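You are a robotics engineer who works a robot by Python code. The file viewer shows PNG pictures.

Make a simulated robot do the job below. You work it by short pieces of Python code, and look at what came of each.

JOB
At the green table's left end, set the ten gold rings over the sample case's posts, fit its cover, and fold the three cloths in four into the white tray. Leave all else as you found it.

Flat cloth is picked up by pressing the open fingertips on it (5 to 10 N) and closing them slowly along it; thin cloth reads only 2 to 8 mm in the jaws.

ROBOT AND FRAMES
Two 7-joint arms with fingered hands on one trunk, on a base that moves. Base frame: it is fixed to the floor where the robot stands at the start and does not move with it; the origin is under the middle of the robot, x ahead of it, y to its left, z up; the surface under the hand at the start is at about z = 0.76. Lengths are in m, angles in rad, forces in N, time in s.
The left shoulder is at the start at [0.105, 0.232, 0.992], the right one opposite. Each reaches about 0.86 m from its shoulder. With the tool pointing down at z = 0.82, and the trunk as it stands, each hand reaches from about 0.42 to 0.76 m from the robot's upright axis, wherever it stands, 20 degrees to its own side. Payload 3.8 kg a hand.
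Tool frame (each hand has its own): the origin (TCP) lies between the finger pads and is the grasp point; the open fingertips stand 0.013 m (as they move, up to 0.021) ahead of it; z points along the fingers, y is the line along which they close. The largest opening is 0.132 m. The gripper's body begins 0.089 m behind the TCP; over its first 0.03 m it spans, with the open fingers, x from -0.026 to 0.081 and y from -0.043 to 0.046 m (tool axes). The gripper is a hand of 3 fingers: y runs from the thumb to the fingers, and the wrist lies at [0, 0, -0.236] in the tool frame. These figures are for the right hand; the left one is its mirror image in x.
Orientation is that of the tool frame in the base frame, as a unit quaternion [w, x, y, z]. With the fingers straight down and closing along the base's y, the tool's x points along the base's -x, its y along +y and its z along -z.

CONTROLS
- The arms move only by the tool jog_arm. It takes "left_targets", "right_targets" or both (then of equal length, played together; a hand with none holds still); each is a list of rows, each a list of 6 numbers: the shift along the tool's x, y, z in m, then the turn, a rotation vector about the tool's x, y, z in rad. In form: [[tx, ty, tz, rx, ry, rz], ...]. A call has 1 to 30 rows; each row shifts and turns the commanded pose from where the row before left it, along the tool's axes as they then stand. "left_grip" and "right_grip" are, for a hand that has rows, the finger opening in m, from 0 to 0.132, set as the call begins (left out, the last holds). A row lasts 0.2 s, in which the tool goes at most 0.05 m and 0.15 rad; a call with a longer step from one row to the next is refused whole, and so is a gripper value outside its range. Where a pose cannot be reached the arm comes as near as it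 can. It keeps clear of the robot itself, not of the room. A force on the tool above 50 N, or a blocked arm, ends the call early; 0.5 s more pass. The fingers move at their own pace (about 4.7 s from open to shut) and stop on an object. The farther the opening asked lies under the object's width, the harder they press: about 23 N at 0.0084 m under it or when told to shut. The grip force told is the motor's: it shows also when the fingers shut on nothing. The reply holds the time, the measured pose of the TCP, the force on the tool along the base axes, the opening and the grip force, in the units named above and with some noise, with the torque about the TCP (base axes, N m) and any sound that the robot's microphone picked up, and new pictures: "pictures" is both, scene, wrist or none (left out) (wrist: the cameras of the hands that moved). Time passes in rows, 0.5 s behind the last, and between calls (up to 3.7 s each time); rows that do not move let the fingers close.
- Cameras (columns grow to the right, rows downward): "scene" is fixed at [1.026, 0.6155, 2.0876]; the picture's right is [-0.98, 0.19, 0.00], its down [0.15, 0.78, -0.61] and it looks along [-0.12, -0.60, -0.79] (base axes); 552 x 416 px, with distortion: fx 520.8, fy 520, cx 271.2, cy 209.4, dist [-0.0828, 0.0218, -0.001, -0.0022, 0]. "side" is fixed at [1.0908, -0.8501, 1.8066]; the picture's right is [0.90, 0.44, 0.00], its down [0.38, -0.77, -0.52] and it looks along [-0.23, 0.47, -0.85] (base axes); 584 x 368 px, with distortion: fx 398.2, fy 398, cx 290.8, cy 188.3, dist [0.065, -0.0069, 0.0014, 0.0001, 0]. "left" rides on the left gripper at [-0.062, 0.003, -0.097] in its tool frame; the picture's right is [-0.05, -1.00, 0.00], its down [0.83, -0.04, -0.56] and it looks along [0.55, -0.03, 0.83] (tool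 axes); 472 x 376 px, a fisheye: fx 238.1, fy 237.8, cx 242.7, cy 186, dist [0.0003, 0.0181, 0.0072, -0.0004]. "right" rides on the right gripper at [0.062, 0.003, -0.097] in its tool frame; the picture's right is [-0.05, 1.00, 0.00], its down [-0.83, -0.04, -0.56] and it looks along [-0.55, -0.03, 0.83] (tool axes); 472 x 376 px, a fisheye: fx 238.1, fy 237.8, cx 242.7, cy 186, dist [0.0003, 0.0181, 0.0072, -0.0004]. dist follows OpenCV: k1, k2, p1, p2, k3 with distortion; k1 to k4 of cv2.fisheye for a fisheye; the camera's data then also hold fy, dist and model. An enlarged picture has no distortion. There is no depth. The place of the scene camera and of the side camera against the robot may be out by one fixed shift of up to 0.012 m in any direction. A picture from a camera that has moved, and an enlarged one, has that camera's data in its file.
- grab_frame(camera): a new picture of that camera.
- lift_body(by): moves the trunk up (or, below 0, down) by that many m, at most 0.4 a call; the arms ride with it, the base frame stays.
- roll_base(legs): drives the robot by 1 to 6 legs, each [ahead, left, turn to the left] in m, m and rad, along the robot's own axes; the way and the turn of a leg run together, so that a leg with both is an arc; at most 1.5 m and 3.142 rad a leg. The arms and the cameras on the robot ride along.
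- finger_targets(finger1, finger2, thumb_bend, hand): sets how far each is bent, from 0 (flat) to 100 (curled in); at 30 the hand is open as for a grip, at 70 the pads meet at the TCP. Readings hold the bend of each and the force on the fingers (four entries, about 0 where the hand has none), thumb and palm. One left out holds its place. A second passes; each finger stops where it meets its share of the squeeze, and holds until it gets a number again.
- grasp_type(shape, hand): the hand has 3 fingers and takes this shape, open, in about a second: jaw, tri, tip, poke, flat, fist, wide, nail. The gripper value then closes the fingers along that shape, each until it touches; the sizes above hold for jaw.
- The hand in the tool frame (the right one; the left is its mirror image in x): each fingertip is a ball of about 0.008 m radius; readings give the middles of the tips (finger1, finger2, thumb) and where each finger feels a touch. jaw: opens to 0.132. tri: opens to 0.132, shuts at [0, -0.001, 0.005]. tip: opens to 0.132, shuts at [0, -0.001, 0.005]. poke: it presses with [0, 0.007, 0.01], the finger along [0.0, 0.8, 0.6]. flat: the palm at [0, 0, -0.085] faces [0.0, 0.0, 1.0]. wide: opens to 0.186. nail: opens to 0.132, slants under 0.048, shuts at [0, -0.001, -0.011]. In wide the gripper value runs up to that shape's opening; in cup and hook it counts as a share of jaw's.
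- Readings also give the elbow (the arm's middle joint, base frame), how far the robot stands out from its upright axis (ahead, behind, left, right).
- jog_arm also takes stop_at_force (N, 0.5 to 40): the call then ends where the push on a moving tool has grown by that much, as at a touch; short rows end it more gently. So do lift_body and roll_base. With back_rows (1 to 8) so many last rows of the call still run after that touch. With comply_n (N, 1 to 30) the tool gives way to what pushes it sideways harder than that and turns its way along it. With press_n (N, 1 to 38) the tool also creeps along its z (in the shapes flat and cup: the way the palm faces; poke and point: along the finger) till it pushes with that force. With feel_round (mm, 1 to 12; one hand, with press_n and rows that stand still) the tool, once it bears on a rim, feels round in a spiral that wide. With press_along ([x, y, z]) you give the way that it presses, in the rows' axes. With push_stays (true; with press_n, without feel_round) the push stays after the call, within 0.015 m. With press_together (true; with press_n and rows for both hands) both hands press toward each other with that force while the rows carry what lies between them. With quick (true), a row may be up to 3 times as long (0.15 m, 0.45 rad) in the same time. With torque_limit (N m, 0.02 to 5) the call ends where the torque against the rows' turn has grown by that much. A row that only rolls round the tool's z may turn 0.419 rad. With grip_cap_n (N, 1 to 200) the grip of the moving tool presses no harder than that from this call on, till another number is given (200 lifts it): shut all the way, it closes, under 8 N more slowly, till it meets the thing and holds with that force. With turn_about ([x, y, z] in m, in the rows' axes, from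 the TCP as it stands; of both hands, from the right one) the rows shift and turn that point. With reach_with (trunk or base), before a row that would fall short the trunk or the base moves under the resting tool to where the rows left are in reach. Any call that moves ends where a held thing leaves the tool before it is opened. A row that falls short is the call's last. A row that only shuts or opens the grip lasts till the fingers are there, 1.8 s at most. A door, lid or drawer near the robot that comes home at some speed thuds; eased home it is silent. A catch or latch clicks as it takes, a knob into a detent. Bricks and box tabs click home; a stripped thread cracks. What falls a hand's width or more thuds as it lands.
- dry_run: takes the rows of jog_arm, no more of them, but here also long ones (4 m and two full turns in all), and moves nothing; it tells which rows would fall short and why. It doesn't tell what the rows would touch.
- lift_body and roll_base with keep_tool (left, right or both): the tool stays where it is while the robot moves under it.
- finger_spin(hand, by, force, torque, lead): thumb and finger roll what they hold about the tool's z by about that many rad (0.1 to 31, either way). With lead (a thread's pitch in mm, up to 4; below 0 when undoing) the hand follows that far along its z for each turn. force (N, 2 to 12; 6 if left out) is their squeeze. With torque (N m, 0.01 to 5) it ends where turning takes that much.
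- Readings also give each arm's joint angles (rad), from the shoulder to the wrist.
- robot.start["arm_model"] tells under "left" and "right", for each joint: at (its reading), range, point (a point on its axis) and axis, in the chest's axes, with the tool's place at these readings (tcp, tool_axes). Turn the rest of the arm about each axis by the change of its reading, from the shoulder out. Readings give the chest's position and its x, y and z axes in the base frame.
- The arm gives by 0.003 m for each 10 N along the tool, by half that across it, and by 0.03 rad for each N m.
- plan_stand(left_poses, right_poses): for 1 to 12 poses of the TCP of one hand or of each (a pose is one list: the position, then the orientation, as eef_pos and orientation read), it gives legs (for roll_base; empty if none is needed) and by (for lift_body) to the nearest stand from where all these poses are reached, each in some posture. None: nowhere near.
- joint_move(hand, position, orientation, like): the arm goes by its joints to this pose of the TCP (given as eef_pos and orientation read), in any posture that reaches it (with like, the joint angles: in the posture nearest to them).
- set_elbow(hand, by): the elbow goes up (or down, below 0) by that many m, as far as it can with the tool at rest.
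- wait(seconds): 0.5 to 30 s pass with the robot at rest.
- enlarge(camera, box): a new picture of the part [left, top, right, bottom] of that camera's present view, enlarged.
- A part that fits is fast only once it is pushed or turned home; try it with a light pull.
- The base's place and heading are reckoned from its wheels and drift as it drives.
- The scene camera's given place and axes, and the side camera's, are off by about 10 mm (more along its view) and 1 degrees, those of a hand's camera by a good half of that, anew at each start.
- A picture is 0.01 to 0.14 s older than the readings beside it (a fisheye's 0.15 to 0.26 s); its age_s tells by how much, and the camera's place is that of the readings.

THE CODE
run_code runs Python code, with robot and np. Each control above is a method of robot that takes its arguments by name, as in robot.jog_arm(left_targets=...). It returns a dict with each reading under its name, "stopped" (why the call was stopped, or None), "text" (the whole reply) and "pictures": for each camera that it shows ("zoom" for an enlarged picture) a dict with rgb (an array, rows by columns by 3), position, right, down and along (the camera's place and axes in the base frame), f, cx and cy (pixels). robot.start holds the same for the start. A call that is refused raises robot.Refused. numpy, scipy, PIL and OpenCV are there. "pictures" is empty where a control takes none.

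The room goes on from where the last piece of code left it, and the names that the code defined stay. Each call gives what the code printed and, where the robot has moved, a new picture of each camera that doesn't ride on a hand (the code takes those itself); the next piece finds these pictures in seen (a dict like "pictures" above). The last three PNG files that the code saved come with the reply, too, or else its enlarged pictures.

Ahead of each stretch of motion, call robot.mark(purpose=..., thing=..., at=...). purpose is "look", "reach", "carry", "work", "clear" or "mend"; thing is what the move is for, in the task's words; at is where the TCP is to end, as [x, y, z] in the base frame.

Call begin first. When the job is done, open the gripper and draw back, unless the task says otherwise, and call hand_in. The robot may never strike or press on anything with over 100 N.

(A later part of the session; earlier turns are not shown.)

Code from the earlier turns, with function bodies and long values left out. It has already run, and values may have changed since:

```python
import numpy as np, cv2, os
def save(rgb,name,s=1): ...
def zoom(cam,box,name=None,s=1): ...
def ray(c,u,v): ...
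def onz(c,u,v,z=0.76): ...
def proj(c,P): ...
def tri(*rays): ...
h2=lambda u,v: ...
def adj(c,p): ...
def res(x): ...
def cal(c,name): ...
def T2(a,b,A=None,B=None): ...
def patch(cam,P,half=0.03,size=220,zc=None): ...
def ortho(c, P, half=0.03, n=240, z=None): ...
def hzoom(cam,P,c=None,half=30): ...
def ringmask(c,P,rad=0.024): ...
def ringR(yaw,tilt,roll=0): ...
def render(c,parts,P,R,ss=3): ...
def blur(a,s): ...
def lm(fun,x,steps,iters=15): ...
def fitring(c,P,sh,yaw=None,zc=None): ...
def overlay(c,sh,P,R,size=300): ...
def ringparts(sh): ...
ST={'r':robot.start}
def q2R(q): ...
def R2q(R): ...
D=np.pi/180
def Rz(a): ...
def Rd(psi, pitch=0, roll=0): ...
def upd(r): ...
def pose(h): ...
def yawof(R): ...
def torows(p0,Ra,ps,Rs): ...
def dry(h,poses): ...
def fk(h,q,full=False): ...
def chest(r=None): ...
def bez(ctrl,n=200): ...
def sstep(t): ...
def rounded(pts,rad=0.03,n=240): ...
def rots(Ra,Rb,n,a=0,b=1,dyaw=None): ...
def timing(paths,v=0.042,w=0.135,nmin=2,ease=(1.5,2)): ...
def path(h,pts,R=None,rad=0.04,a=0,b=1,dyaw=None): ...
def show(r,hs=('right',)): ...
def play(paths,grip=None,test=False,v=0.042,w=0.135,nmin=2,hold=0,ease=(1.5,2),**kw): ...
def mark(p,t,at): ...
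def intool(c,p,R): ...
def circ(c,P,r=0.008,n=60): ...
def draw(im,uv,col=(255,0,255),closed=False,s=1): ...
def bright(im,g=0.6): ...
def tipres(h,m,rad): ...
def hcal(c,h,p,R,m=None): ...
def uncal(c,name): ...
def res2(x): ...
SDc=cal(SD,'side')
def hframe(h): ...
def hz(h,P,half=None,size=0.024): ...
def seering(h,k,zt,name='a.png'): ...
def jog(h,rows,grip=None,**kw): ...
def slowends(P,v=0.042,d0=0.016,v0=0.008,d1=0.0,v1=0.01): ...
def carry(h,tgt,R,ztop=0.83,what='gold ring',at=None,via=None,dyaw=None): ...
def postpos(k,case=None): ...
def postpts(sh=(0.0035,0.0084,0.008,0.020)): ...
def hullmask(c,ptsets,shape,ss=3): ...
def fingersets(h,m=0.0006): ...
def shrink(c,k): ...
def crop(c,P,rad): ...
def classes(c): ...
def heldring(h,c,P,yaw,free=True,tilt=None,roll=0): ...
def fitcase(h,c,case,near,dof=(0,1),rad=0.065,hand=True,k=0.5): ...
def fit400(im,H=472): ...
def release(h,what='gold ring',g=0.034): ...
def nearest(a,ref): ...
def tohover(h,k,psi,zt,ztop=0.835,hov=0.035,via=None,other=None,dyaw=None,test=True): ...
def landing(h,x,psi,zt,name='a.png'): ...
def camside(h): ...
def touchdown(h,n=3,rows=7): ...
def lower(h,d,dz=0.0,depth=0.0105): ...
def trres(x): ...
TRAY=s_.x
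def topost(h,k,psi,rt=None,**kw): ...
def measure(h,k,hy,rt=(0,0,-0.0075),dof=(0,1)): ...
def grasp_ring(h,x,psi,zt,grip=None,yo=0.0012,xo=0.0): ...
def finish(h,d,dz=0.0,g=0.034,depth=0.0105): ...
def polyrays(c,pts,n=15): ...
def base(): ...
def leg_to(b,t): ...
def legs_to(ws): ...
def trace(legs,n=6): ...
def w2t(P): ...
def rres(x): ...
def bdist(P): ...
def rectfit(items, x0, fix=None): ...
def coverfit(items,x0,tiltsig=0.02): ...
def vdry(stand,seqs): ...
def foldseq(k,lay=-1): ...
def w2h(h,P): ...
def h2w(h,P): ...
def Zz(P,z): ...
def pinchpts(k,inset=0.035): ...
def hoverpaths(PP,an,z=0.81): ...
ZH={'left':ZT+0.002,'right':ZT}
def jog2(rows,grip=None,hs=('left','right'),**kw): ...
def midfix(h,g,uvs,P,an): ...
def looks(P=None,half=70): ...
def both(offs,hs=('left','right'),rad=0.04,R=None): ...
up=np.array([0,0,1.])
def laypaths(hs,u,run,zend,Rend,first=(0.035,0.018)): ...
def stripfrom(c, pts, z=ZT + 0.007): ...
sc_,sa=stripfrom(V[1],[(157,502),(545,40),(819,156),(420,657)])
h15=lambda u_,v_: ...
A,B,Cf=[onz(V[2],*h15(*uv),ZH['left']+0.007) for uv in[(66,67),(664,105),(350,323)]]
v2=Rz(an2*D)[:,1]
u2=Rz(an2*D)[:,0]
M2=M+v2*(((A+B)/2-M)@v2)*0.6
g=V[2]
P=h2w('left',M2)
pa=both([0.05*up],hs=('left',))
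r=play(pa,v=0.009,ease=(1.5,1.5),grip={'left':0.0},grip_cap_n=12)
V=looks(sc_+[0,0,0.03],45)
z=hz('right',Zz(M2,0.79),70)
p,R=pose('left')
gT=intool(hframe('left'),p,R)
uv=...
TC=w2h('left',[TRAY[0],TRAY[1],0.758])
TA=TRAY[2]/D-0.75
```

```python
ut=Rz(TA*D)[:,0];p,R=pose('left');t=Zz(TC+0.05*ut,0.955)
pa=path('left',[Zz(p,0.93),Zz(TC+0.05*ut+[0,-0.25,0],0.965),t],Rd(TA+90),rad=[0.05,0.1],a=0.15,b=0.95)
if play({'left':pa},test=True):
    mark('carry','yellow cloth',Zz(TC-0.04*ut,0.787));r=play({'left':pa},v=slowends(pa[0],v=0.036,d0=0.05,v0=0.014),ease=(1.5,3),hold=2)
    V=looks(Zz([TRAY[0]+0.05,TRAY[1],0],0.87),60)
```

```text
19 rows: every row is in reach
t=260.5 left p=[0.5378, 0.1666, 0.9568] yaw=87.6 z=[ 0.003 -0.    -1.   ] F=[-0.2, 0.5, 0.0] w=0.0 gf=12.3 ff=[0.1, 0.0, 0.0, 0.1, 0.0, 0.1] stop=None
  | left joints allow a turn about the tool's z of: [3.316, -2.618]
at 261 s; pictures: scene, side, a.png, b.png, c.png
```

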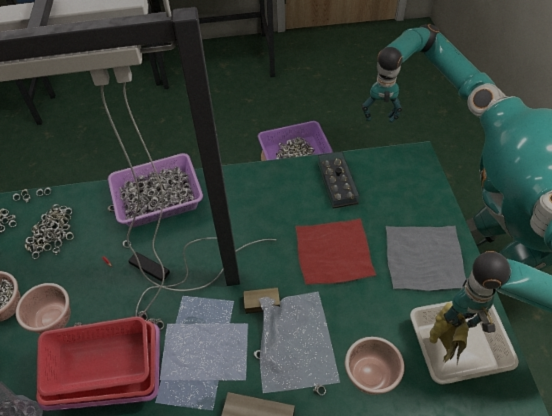

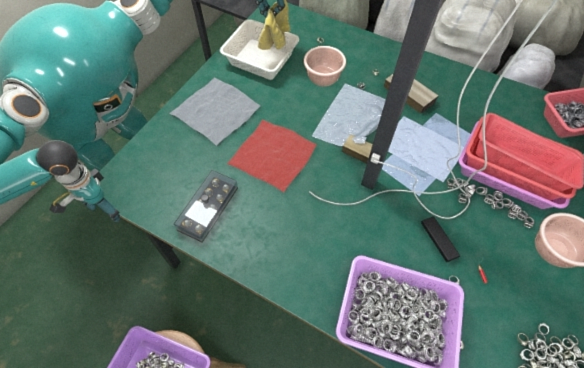

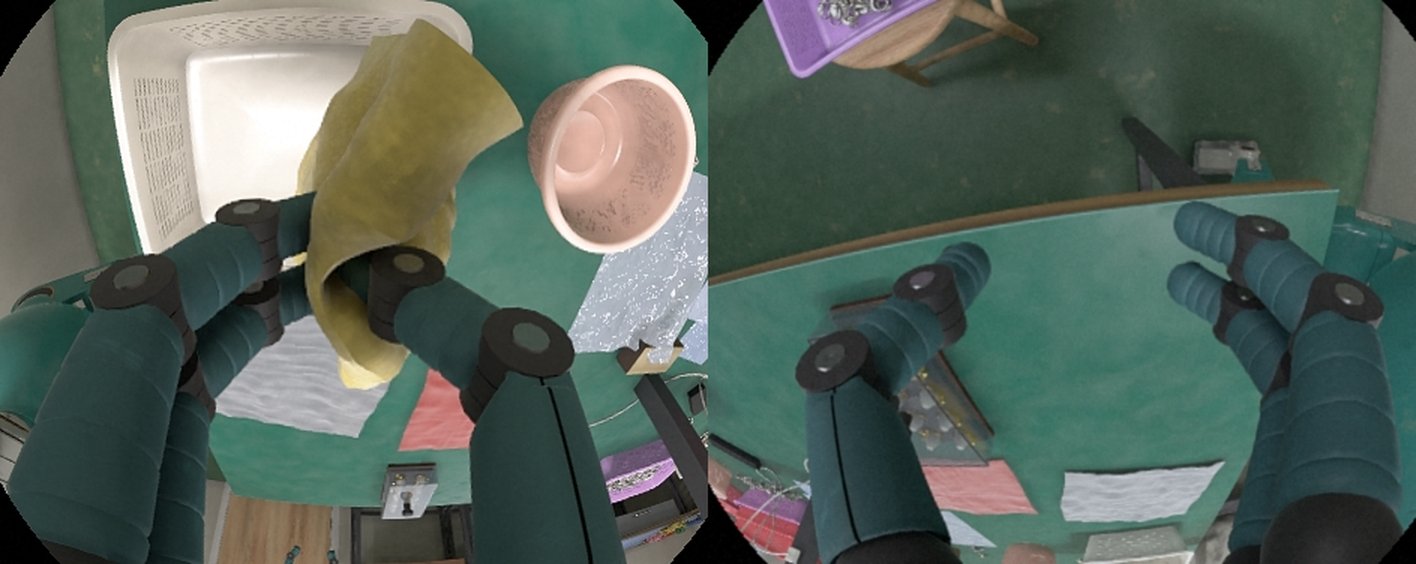

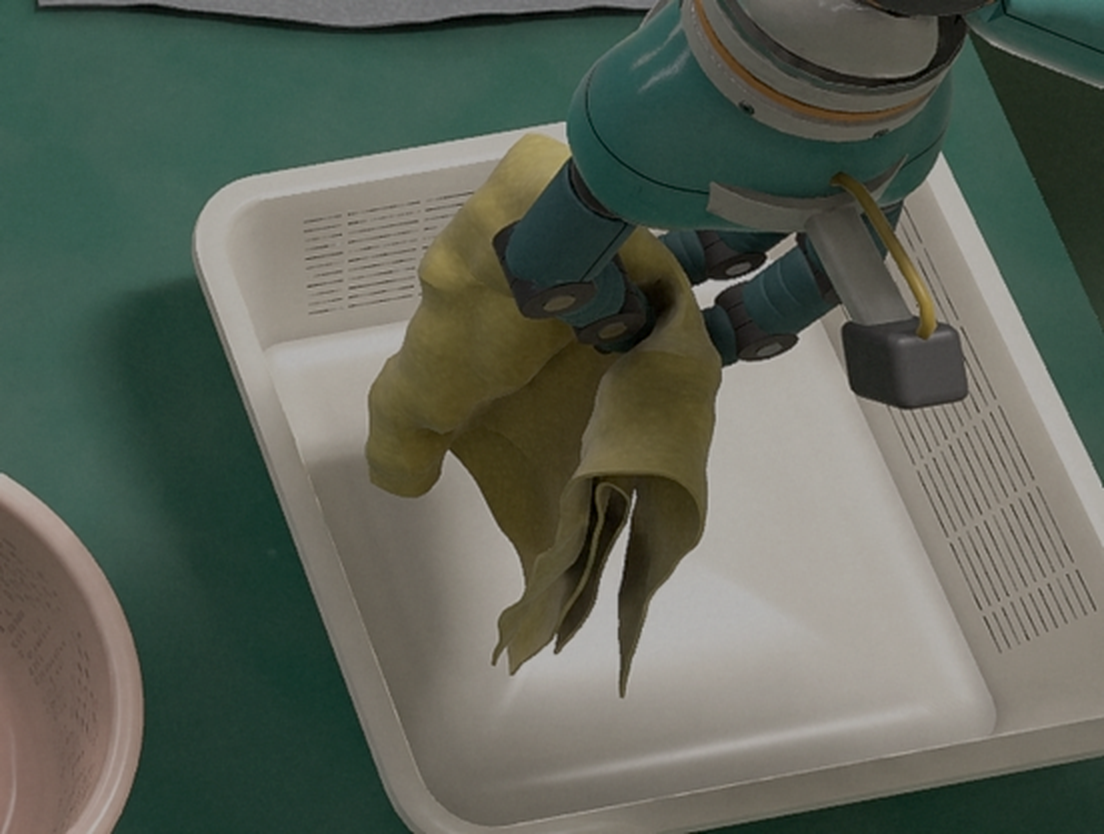

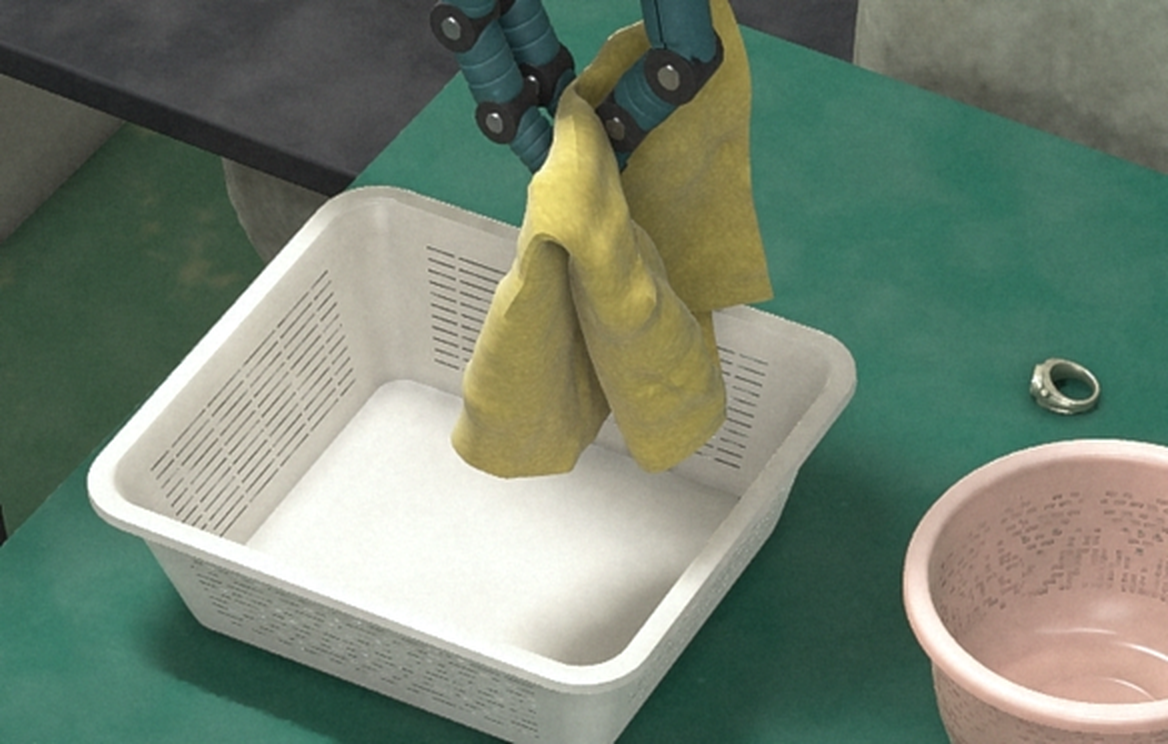

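```python
pw=h2w('left',pose('left')[0]);print(pw,TRAY[:2])
for a in[(415,497),(493,665),(512,675),(557,652),(622,697)]:
    print(a,[(b,(T2(a,b,V[0],V[1])[0]-pw).round(3).tolist(),round(T2(a,b,V[0],V[1])[1][0]*1000,1)) for b in[(655,472),(772,298),(500,477),(575,470)] if T2(a,b,V[0],V[1])[1][0]<0.004])
z=hz('right',pose('left')[0]-[0,0,0.06],32);save(z['rgb'],'a.png',2)
im=np.asarray(z['rgb']).copy();print(proj(z,[pose('left')[0]+[dx,0,dz] for dx,dz in[(0,0),(0,-0.1),(0.05,-0.1)]])*2)
```

```text
[0.5224 0.1656 0.9568] [0.4745 0.1672]
(415, 497) [((655, 472), [0.03, 0.001, -0.127], 2.6), ((772, 298), [0.061, 0.027, -0.057], 1.9)]
(493, 665) [((772, 298), [0.045, 0.065, -0.09], 0.0)]
(512, 675) [((655, 472), [0.008, 0.044, -0.168], 3.1), ((772, 298), [0.041, 0.068, -0.092], 1.6)]
(557, 652) []
(622, 697) []
[[ 533.2608 1743.7793]
 [ 470.3951 1116.981 ]
 [ 293.7999 1126.8599]]
at 261 s; pictures: a.png
```

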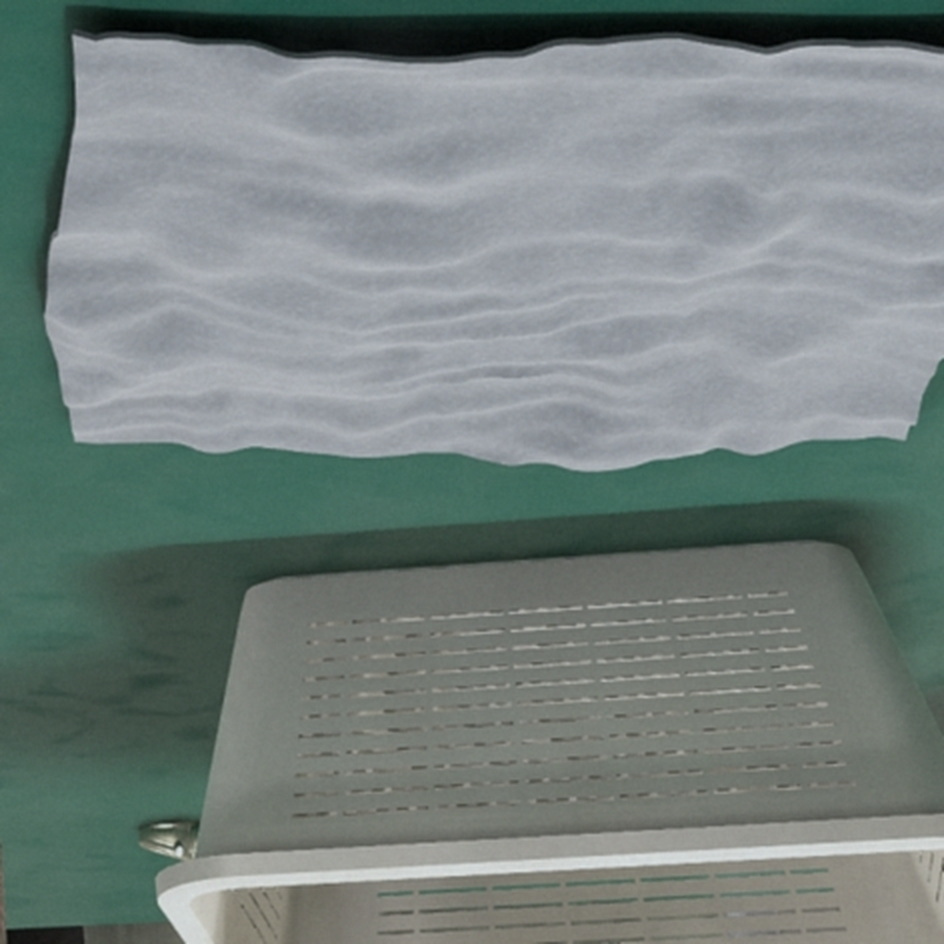

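```python
print([ (onz(V[1],*h2(*uv),pw[2]-0.122)-pw).round(3) for uv in[(500,477),(455,440),(575,470),(655,472),(722,420)]])
vt=Rz(TA*D)[:,1]
def TP(a,b,z): return Zz(TC+a*ut+b*vt,z)
pa=path('left',[TP(0.04,-0.02,0.915),TP(0.072,-0.025,0.888)],rad=0.02)
mark('carry','yellow cloth',TP(-0.04,0,0.787));r=play({'left':pa},v=0.014,hold=1)
V=looks(Zz([TRAY[0]+0.03,TRAY[1],0],0.82),55)
```

```text
[array([-0.02 , -0.031, -0.122]), array([-0.044, -0.02 , -0.122]), array([ 0.003, -0.016, -0.122]), array([ 0.03 , -0.004, -0.122]), array([ 0.04 ,  0.032, -0.122])]
t=262.7 left p=[0.5609, 0.1407, 0.8875] yaw=87.4 z=[-0.    -0.003 -1.   ] F=[-0.4, 0.6, 0.1] w=0.0 gf=11.9 ff=[0.0, 0.0, 0.0, 0.0, 0.0, 0.1] stop=None
  | left joints allow a turn about the tool's z of: [3.316, -2.443]
at 263 s; pictures: scene, side, a.png, b.png, c.png
```

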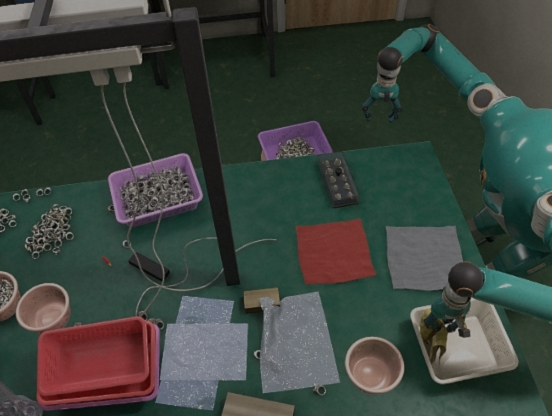

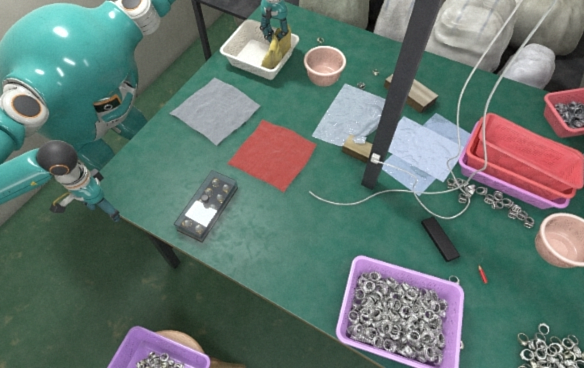

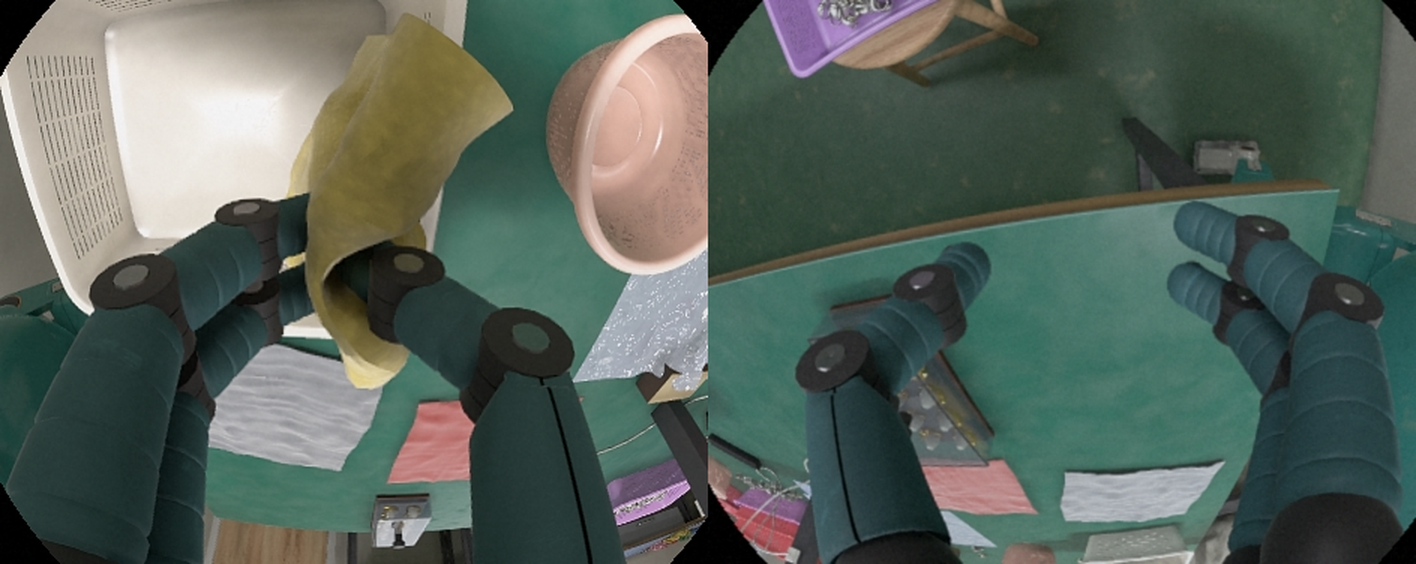

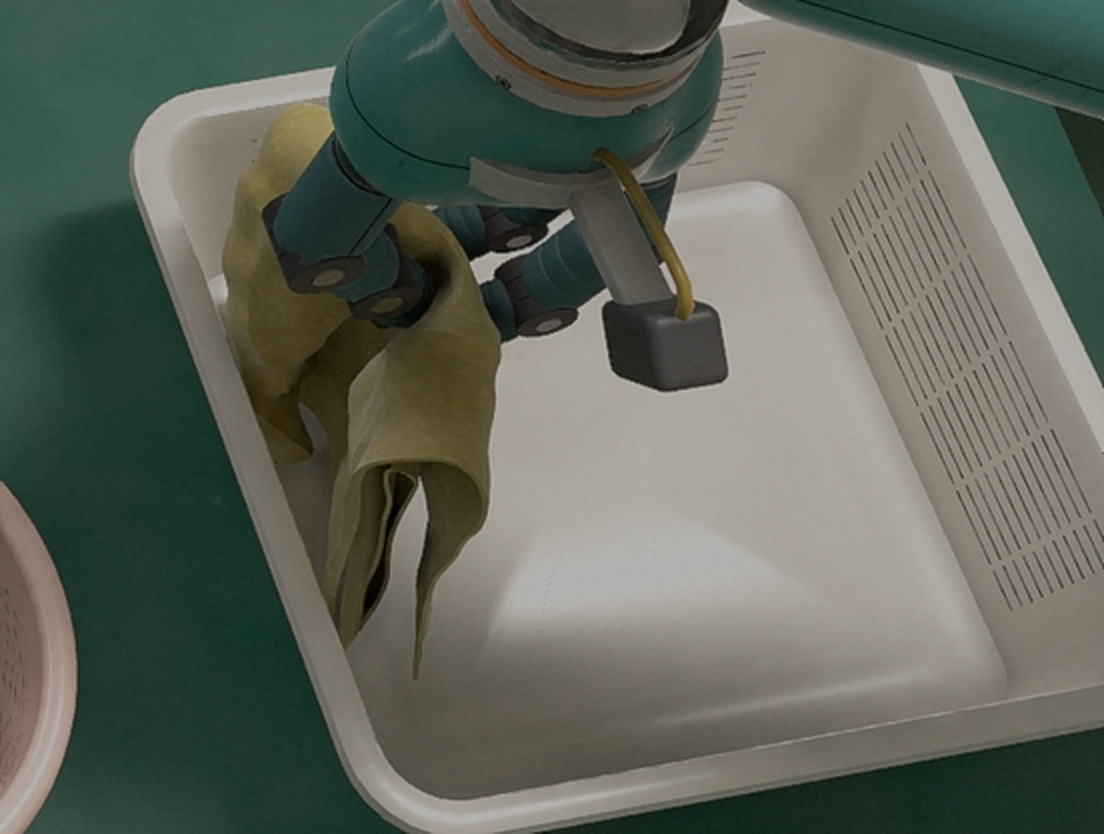

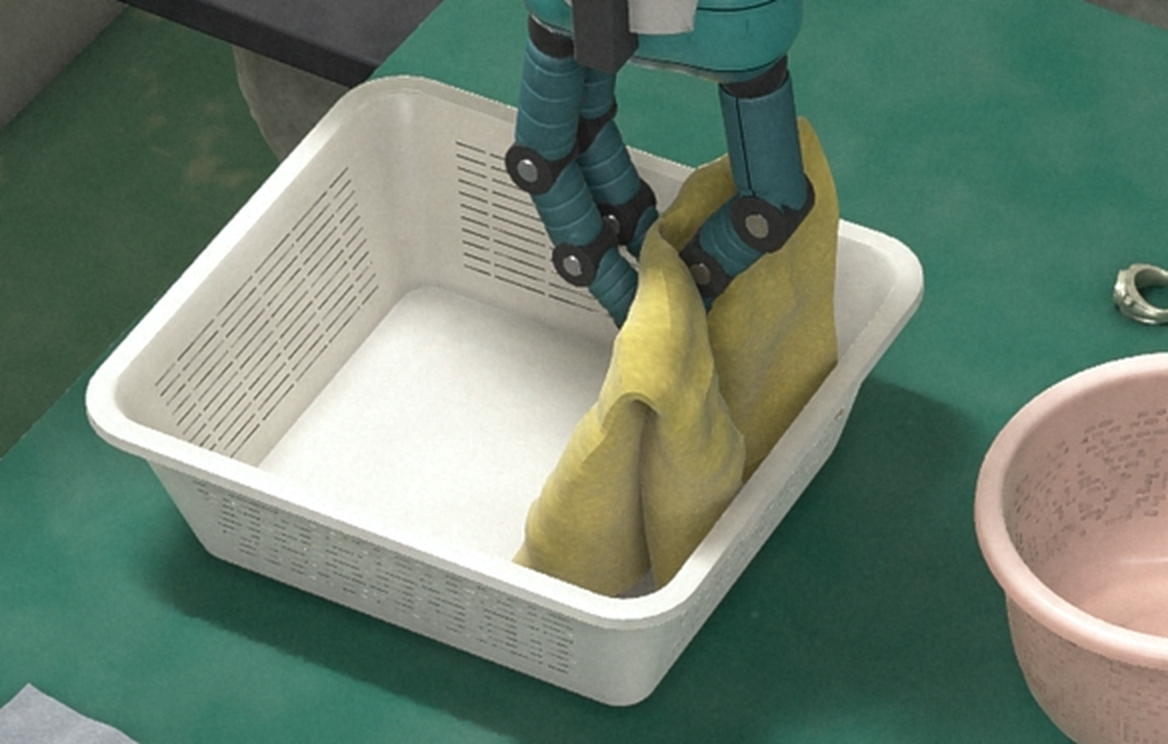

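```python
pa=path('left',[TP(0.03,-0.004,0.874),TP(-0.032,0.003,0.815),TP(-0.041,0.003,0.79)],rad=0.02)
mark('carry','yellow cloth',TP(-0.041,0.003,0.79));r=play({'left':pa},v=0.013,stop_at_force=4)
V=looks(Zz([TRAY[0]+0.01,TRAY[1],0],0.80),55)
```

```text
t=269.8 left p=[0.4491, 0.1741, 0.79] yaw=87.6 z=[ 0.002  0.004 -1.   ] F=[-0.2, 0.5, 0.4] w=0.0 gf=12.1 ff=[0.1, 0.0, 0.0, 0.0, 0.0, 0.0] stop=None
  | left joints allow a turn about the tool's z of: [3.316, -2.618]
at 270 s; pictures: scene, side, a.png, b.png, c.png
```

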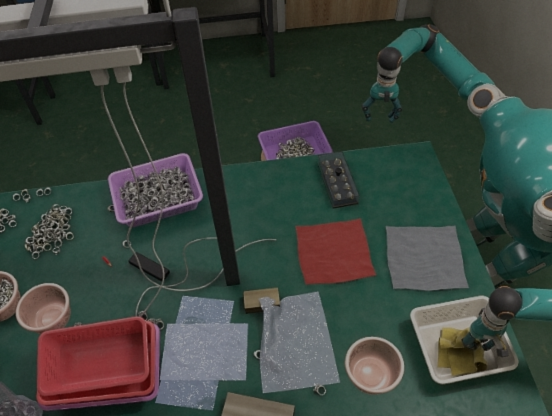

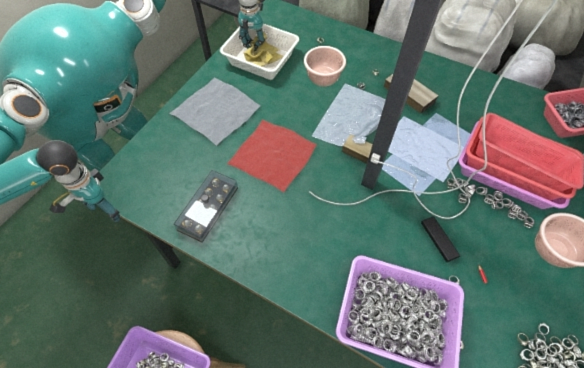

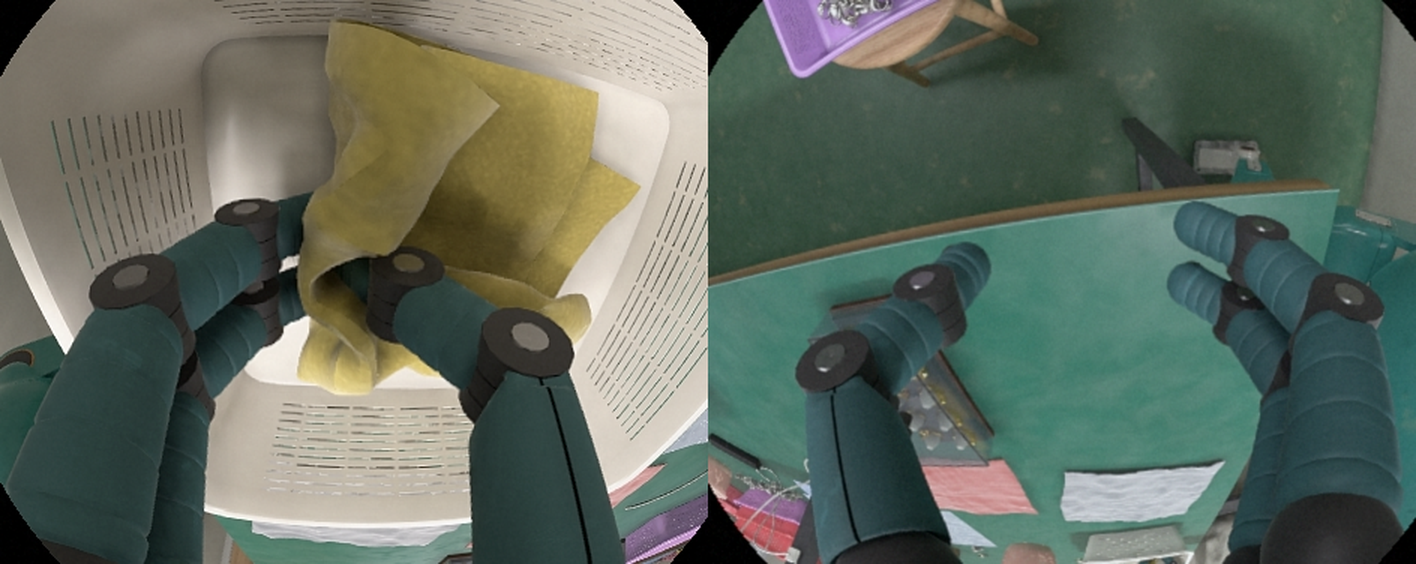

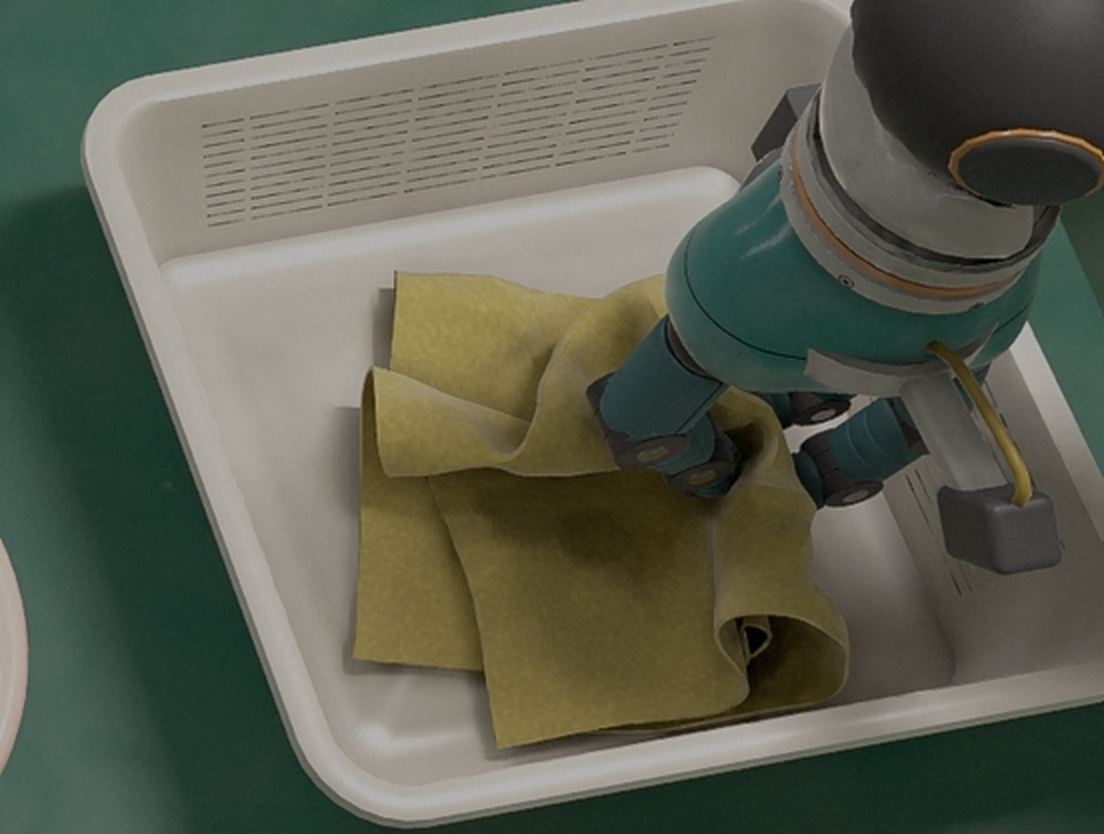

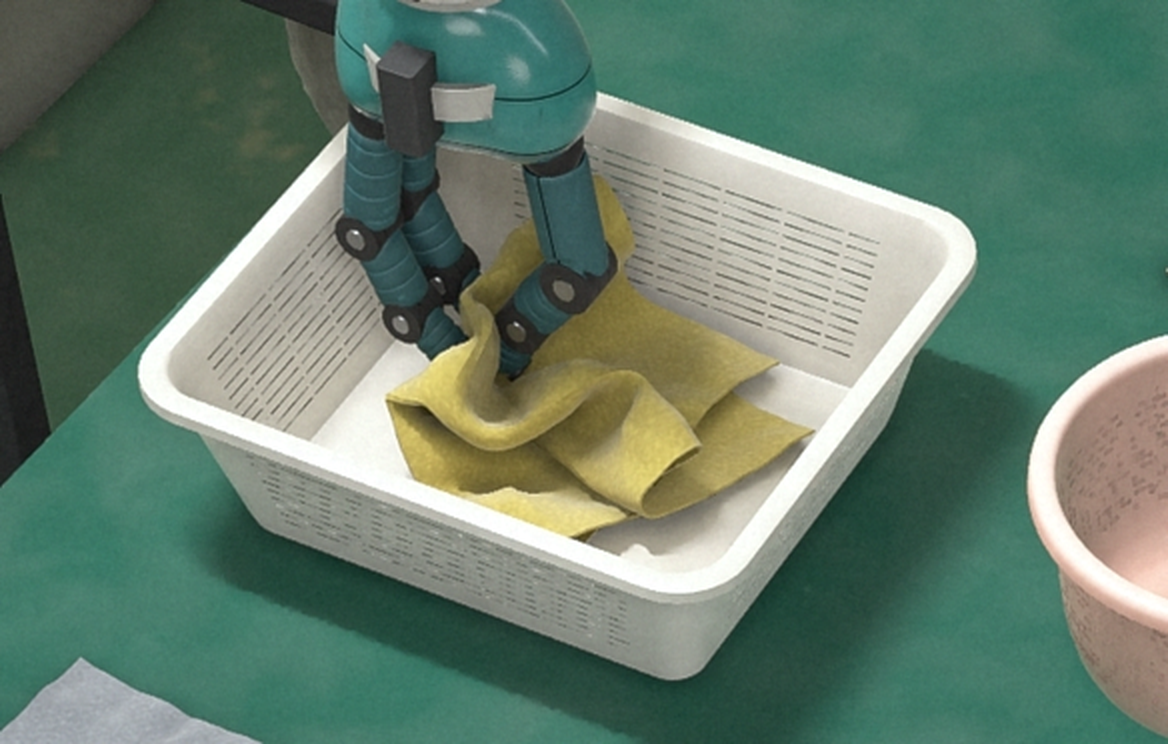

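```python
import inspect
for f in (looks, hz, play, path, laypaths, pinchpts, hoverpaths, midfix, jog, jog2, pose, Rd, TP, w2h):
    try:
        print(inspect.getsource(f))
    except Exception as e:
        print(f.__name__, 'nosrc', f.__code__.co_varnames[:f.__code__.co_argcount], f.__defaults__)
P=looks(np.array([0.4745,0.1672,0.77]),0.15)
print(pose('left'),pose('right'))
```

```text
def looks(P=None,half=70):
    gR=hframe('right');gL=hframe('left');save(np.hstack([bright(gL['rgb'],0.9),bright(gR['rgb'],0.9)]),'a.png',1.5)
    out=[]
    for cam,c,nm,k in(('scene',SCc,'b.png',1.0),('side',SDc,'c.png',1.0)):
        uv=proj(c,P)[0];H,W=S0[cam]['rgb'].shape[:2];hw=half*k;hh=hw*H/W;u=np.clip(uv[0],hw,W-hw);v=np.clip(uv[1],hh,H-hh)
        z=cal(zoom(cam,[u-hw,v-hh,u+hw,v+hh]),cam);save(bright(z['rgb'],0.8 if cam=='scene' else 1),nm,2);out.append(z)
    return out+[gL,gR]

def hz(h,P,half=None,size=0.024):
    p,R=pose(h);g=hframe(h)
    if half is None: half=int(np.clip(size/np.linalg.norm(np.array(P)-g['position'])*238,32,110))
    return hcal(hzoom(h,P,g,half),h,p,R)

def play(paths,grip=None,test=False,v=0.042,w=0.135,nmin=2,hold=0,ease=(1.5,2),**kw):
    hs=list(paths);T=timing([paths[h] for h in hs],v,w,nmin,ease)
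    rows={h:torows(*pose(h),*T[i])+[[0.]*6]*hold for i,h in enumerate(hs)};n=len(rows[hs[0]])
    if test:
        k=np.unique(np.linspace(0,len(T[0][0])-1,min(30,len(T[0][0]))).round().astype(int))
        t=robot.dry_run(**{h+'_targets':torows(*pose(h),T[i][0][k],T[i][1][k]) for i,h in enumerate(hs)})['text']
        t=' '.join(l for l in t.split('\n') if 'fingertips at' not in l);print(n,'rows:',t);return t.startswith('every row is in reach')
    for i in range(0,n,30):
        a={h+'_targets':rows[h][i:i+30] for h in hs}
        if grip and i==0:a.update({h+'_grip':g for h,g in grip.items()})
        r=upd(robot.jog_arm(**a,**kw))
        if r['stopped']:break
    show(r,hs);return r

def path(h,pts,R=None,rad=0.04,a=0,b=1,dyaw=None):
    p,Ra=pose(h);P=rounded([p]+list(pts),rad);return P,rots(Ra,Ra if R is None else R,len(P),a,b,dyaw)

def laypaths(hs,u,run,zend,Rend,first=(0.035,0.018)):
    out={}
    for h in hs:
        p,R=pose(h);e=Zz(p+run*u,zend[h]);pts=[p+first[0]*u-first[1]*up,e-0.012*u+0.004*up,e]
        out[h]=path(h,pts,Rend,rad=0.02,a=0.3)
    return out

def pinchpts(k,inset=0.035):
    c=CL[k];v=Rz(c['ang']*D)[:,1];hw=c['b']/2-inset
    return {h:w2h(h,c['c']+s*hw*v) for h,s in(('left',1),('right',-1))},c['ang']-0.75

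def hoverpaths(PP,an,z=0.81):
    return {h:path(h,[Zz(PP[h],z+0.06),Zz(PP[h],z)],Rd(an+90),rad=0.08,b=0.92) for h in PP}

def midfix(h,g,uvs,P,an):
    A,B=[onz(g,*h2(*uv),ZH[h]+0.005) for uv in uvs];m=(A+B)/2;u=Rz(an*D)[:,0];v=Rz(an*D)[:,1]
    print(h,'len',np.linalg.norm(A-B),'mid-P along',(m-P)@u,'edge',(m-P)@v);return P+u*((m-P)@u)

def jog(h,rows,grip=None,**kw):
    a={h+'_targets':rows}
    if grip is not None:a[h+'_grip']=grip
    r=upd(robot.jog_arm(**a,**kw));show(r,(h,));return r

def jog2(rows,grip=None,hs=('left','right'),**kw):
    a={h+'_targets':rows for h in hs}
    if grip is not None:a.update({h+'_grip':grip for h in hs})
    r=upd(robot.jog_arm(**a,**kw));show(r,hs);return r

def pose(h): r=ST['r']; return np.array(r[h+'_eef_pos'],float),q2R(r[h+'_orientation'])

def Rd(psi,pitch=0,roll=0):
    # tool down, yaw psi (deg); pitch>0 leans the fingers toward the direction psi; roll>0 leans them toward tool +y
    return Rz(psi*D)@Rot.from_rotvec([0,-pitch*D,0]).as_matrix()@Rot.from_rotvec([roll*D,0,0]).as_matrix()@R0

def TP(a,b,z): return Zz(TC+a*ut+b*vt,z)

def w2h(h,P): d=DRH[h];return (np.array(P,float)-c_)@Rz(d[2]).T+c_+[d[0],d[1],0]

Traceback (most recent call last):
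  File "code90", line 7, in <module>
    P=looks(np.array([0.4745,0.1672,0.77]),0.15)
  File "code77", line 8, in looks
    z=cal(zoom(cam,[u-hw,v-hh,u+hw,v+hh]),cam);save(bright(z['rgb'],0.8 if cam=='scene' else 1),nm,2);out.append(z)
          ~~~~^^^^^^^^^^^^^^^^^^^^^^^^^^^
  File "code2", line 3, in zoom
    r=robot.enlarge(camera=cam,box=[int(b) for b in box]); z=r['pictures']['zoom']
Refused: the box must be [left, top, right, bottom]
at 270 s; pictures: a.png
```

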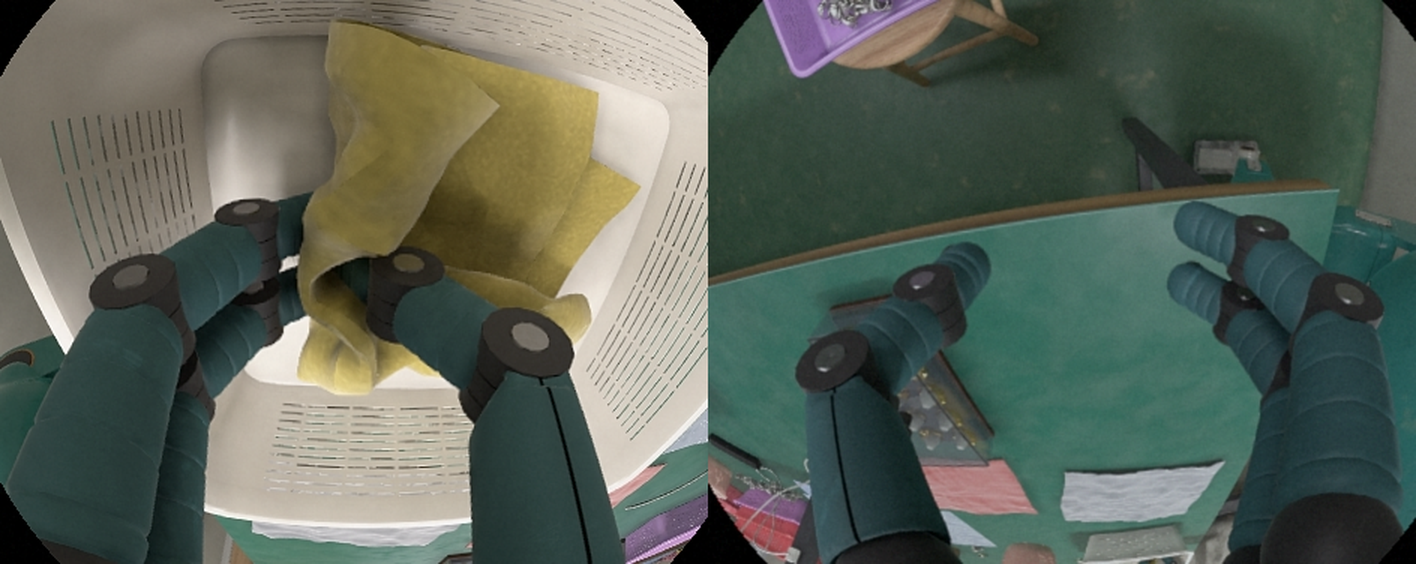

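```python
PP_=looks(np.array([0.4745,0.1672,0.77]),70)
print(pose('left'),pose('right'))
print(ST['r']['text'])
```

```text
(array([0.4491, 0.1741, 0.79  ]), array([[-0.0424, -0.9991,  0.0015],
       [-0.9991,  0.0424,  0.0042],
       [-0.0043, -0.0013, -1.    ]])) (array([ 0.4491, -0.6305,  0.8701]), array([[-0.1776, -0.9841, -0.001 ],
       [-0.9841,  0.1776,  0.0044],
       [-0.0041,  0.0018, -1.    ]]))
t: 269.8
left_eef_pos: [0.4491, 0.1741, 0.79]
left_orientation: [0.002, -0.692, 0.722, 0.001]
left_ft_force: [-0.2, 0.5, 0.4]
left_ft_torque: [-0.08, -0.01, 0.0]
left_grip_width: 0.0
left_grip_force: 12.1
left_shape: jaw
left_bend: [70.0, 69.0, 70.0]
left_finger forces: [0.1, 0.0, 0.0, 0.0, 0.0, 0.0]
left_fingertips: [[-0.0116, 0.0077, 0.0045], [0.0127, 0.01, 0.0044], [0.0002, -0.0035, 0.0039]]
left_joint angles: [1.937, 2.229, -1.471, 2.145, -1.326, 1.365, 0.38]
left_elbow: [0.1699, 0.2679, 1.0801]
right_eef_pos: [0.4491, -0.6305, 0.8701]
right_orientation: [0.001, -0.641, 0.767, 0.002]
right_ft_force: [0.1, 0.1, 0.2]
right_ft_torque: [-0.04, 0.02, 0.01]
right_grip_width: 0.0591
right_grip_force: 0.0
right_shape: jaw
right_bend: [52.0, 52.0, 52.0]
right_finger forces: [0.1, 0.1, 0.0, 0.0, 0.0, 0.0]
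right_fingertips: [[0.0122, 0.0382, 0.0048], [-0.0119, 0.037, 0.005], [0.0007, -0.0386, 0.0038]]
right_joint angles: [1.395, 1.707, -0.386, 2.094, 1.883, -1.819, -2.164]
right_elbow: [0.2293, -0.8169, 1.0239]
left joints allow a turn about the tool's z of: [3.316, -2.618]
trunk travel left (down, up): [-0.277, 0.204]
robot x, y, heading: [0.0518, -0.2664, -0.076]
stands out: [0.5, 0.29, 0.61, 0.6]
chest position: [0.112, -0.2709, 0.98]
chest axes: [[0.828, -0.0632, -0.5571], [0.0762, 0.9971, 0.0], [0.5555, -0.0424, 0.8304]]
at 270 s; pictures: a.png, b.png, c.png
```

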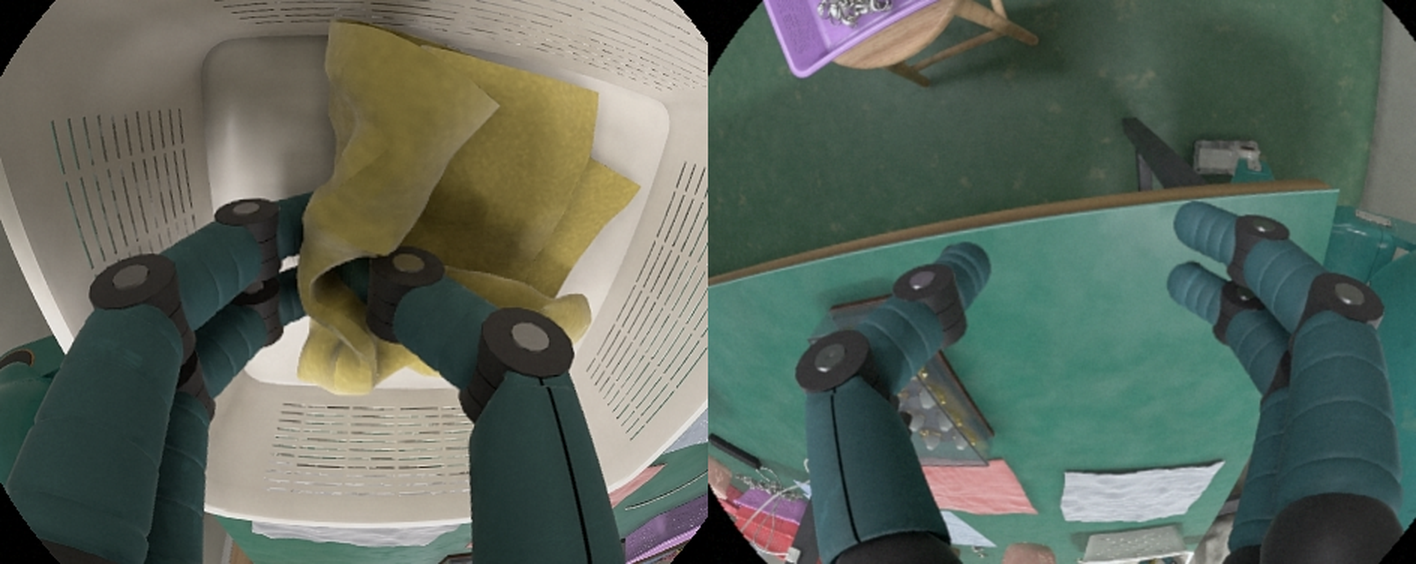

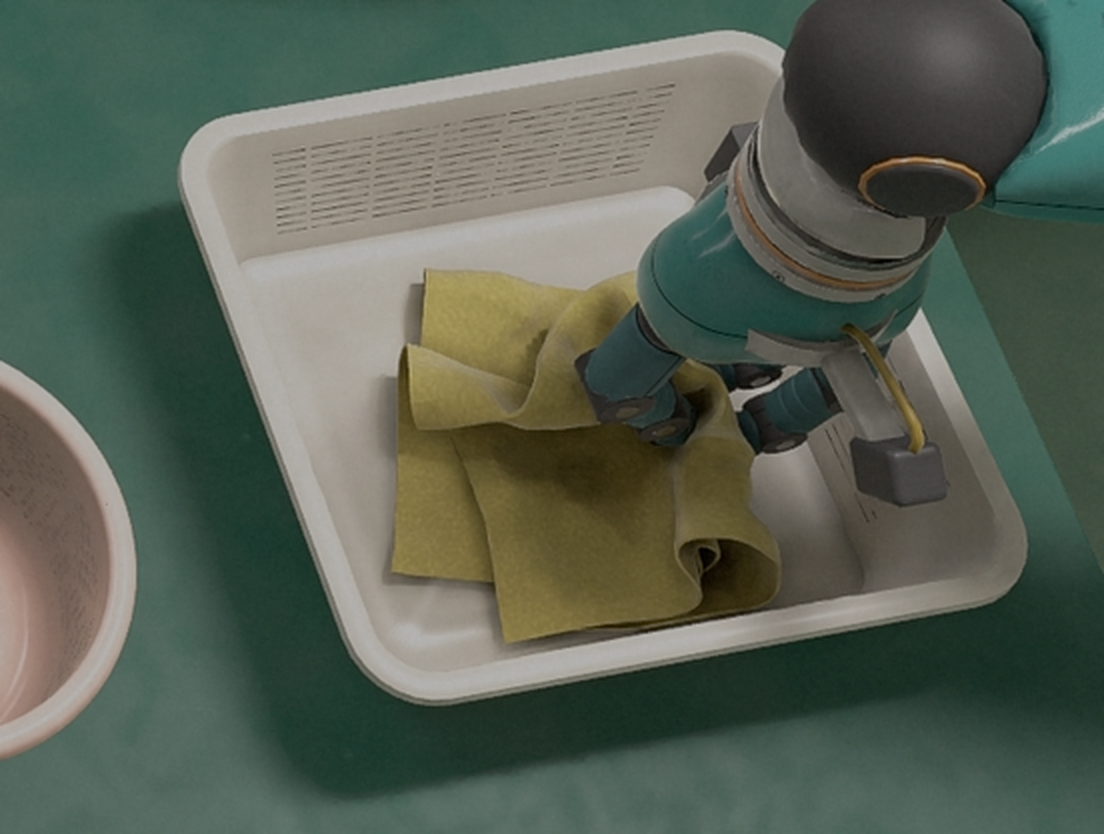

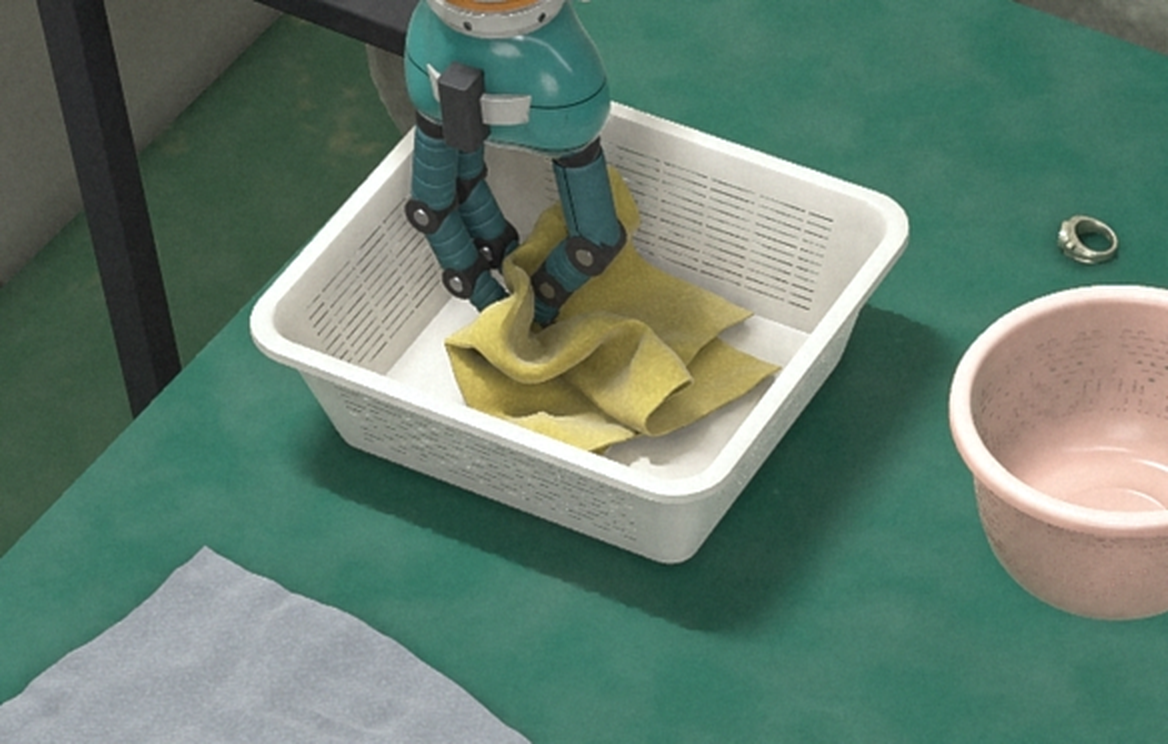

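```python
p,R=pose('left')
mark('clear','yellow cloth',TP(-0.05,0.003,0.90))
r=play({'left':path('left',[p-0.008*ut+0.002*up])},grip={'left':0.024},v=0.003,nmin=4,hold=2,grip_cap_n=200)
PP_=looks(np.array([0.4745,0.1672,0.77]),70)
```

```text
t=272.0 left p=[0.4421, 0.1748, 0.7915] yaw=87.6 z=[ 0.002  0.004 -1.   ] F=[-0.3, 0.4, 0.3] w=0.0246 gf=0.1 ff=[0.0, 0.0, 0.0, 0.1, 0.1, 0.0] stop=None
  | left joints allow a turn about the tool's z of: [3.316, -2.618]
at 272 s; pictures: scene, side, a.png, b.png, c.png
```

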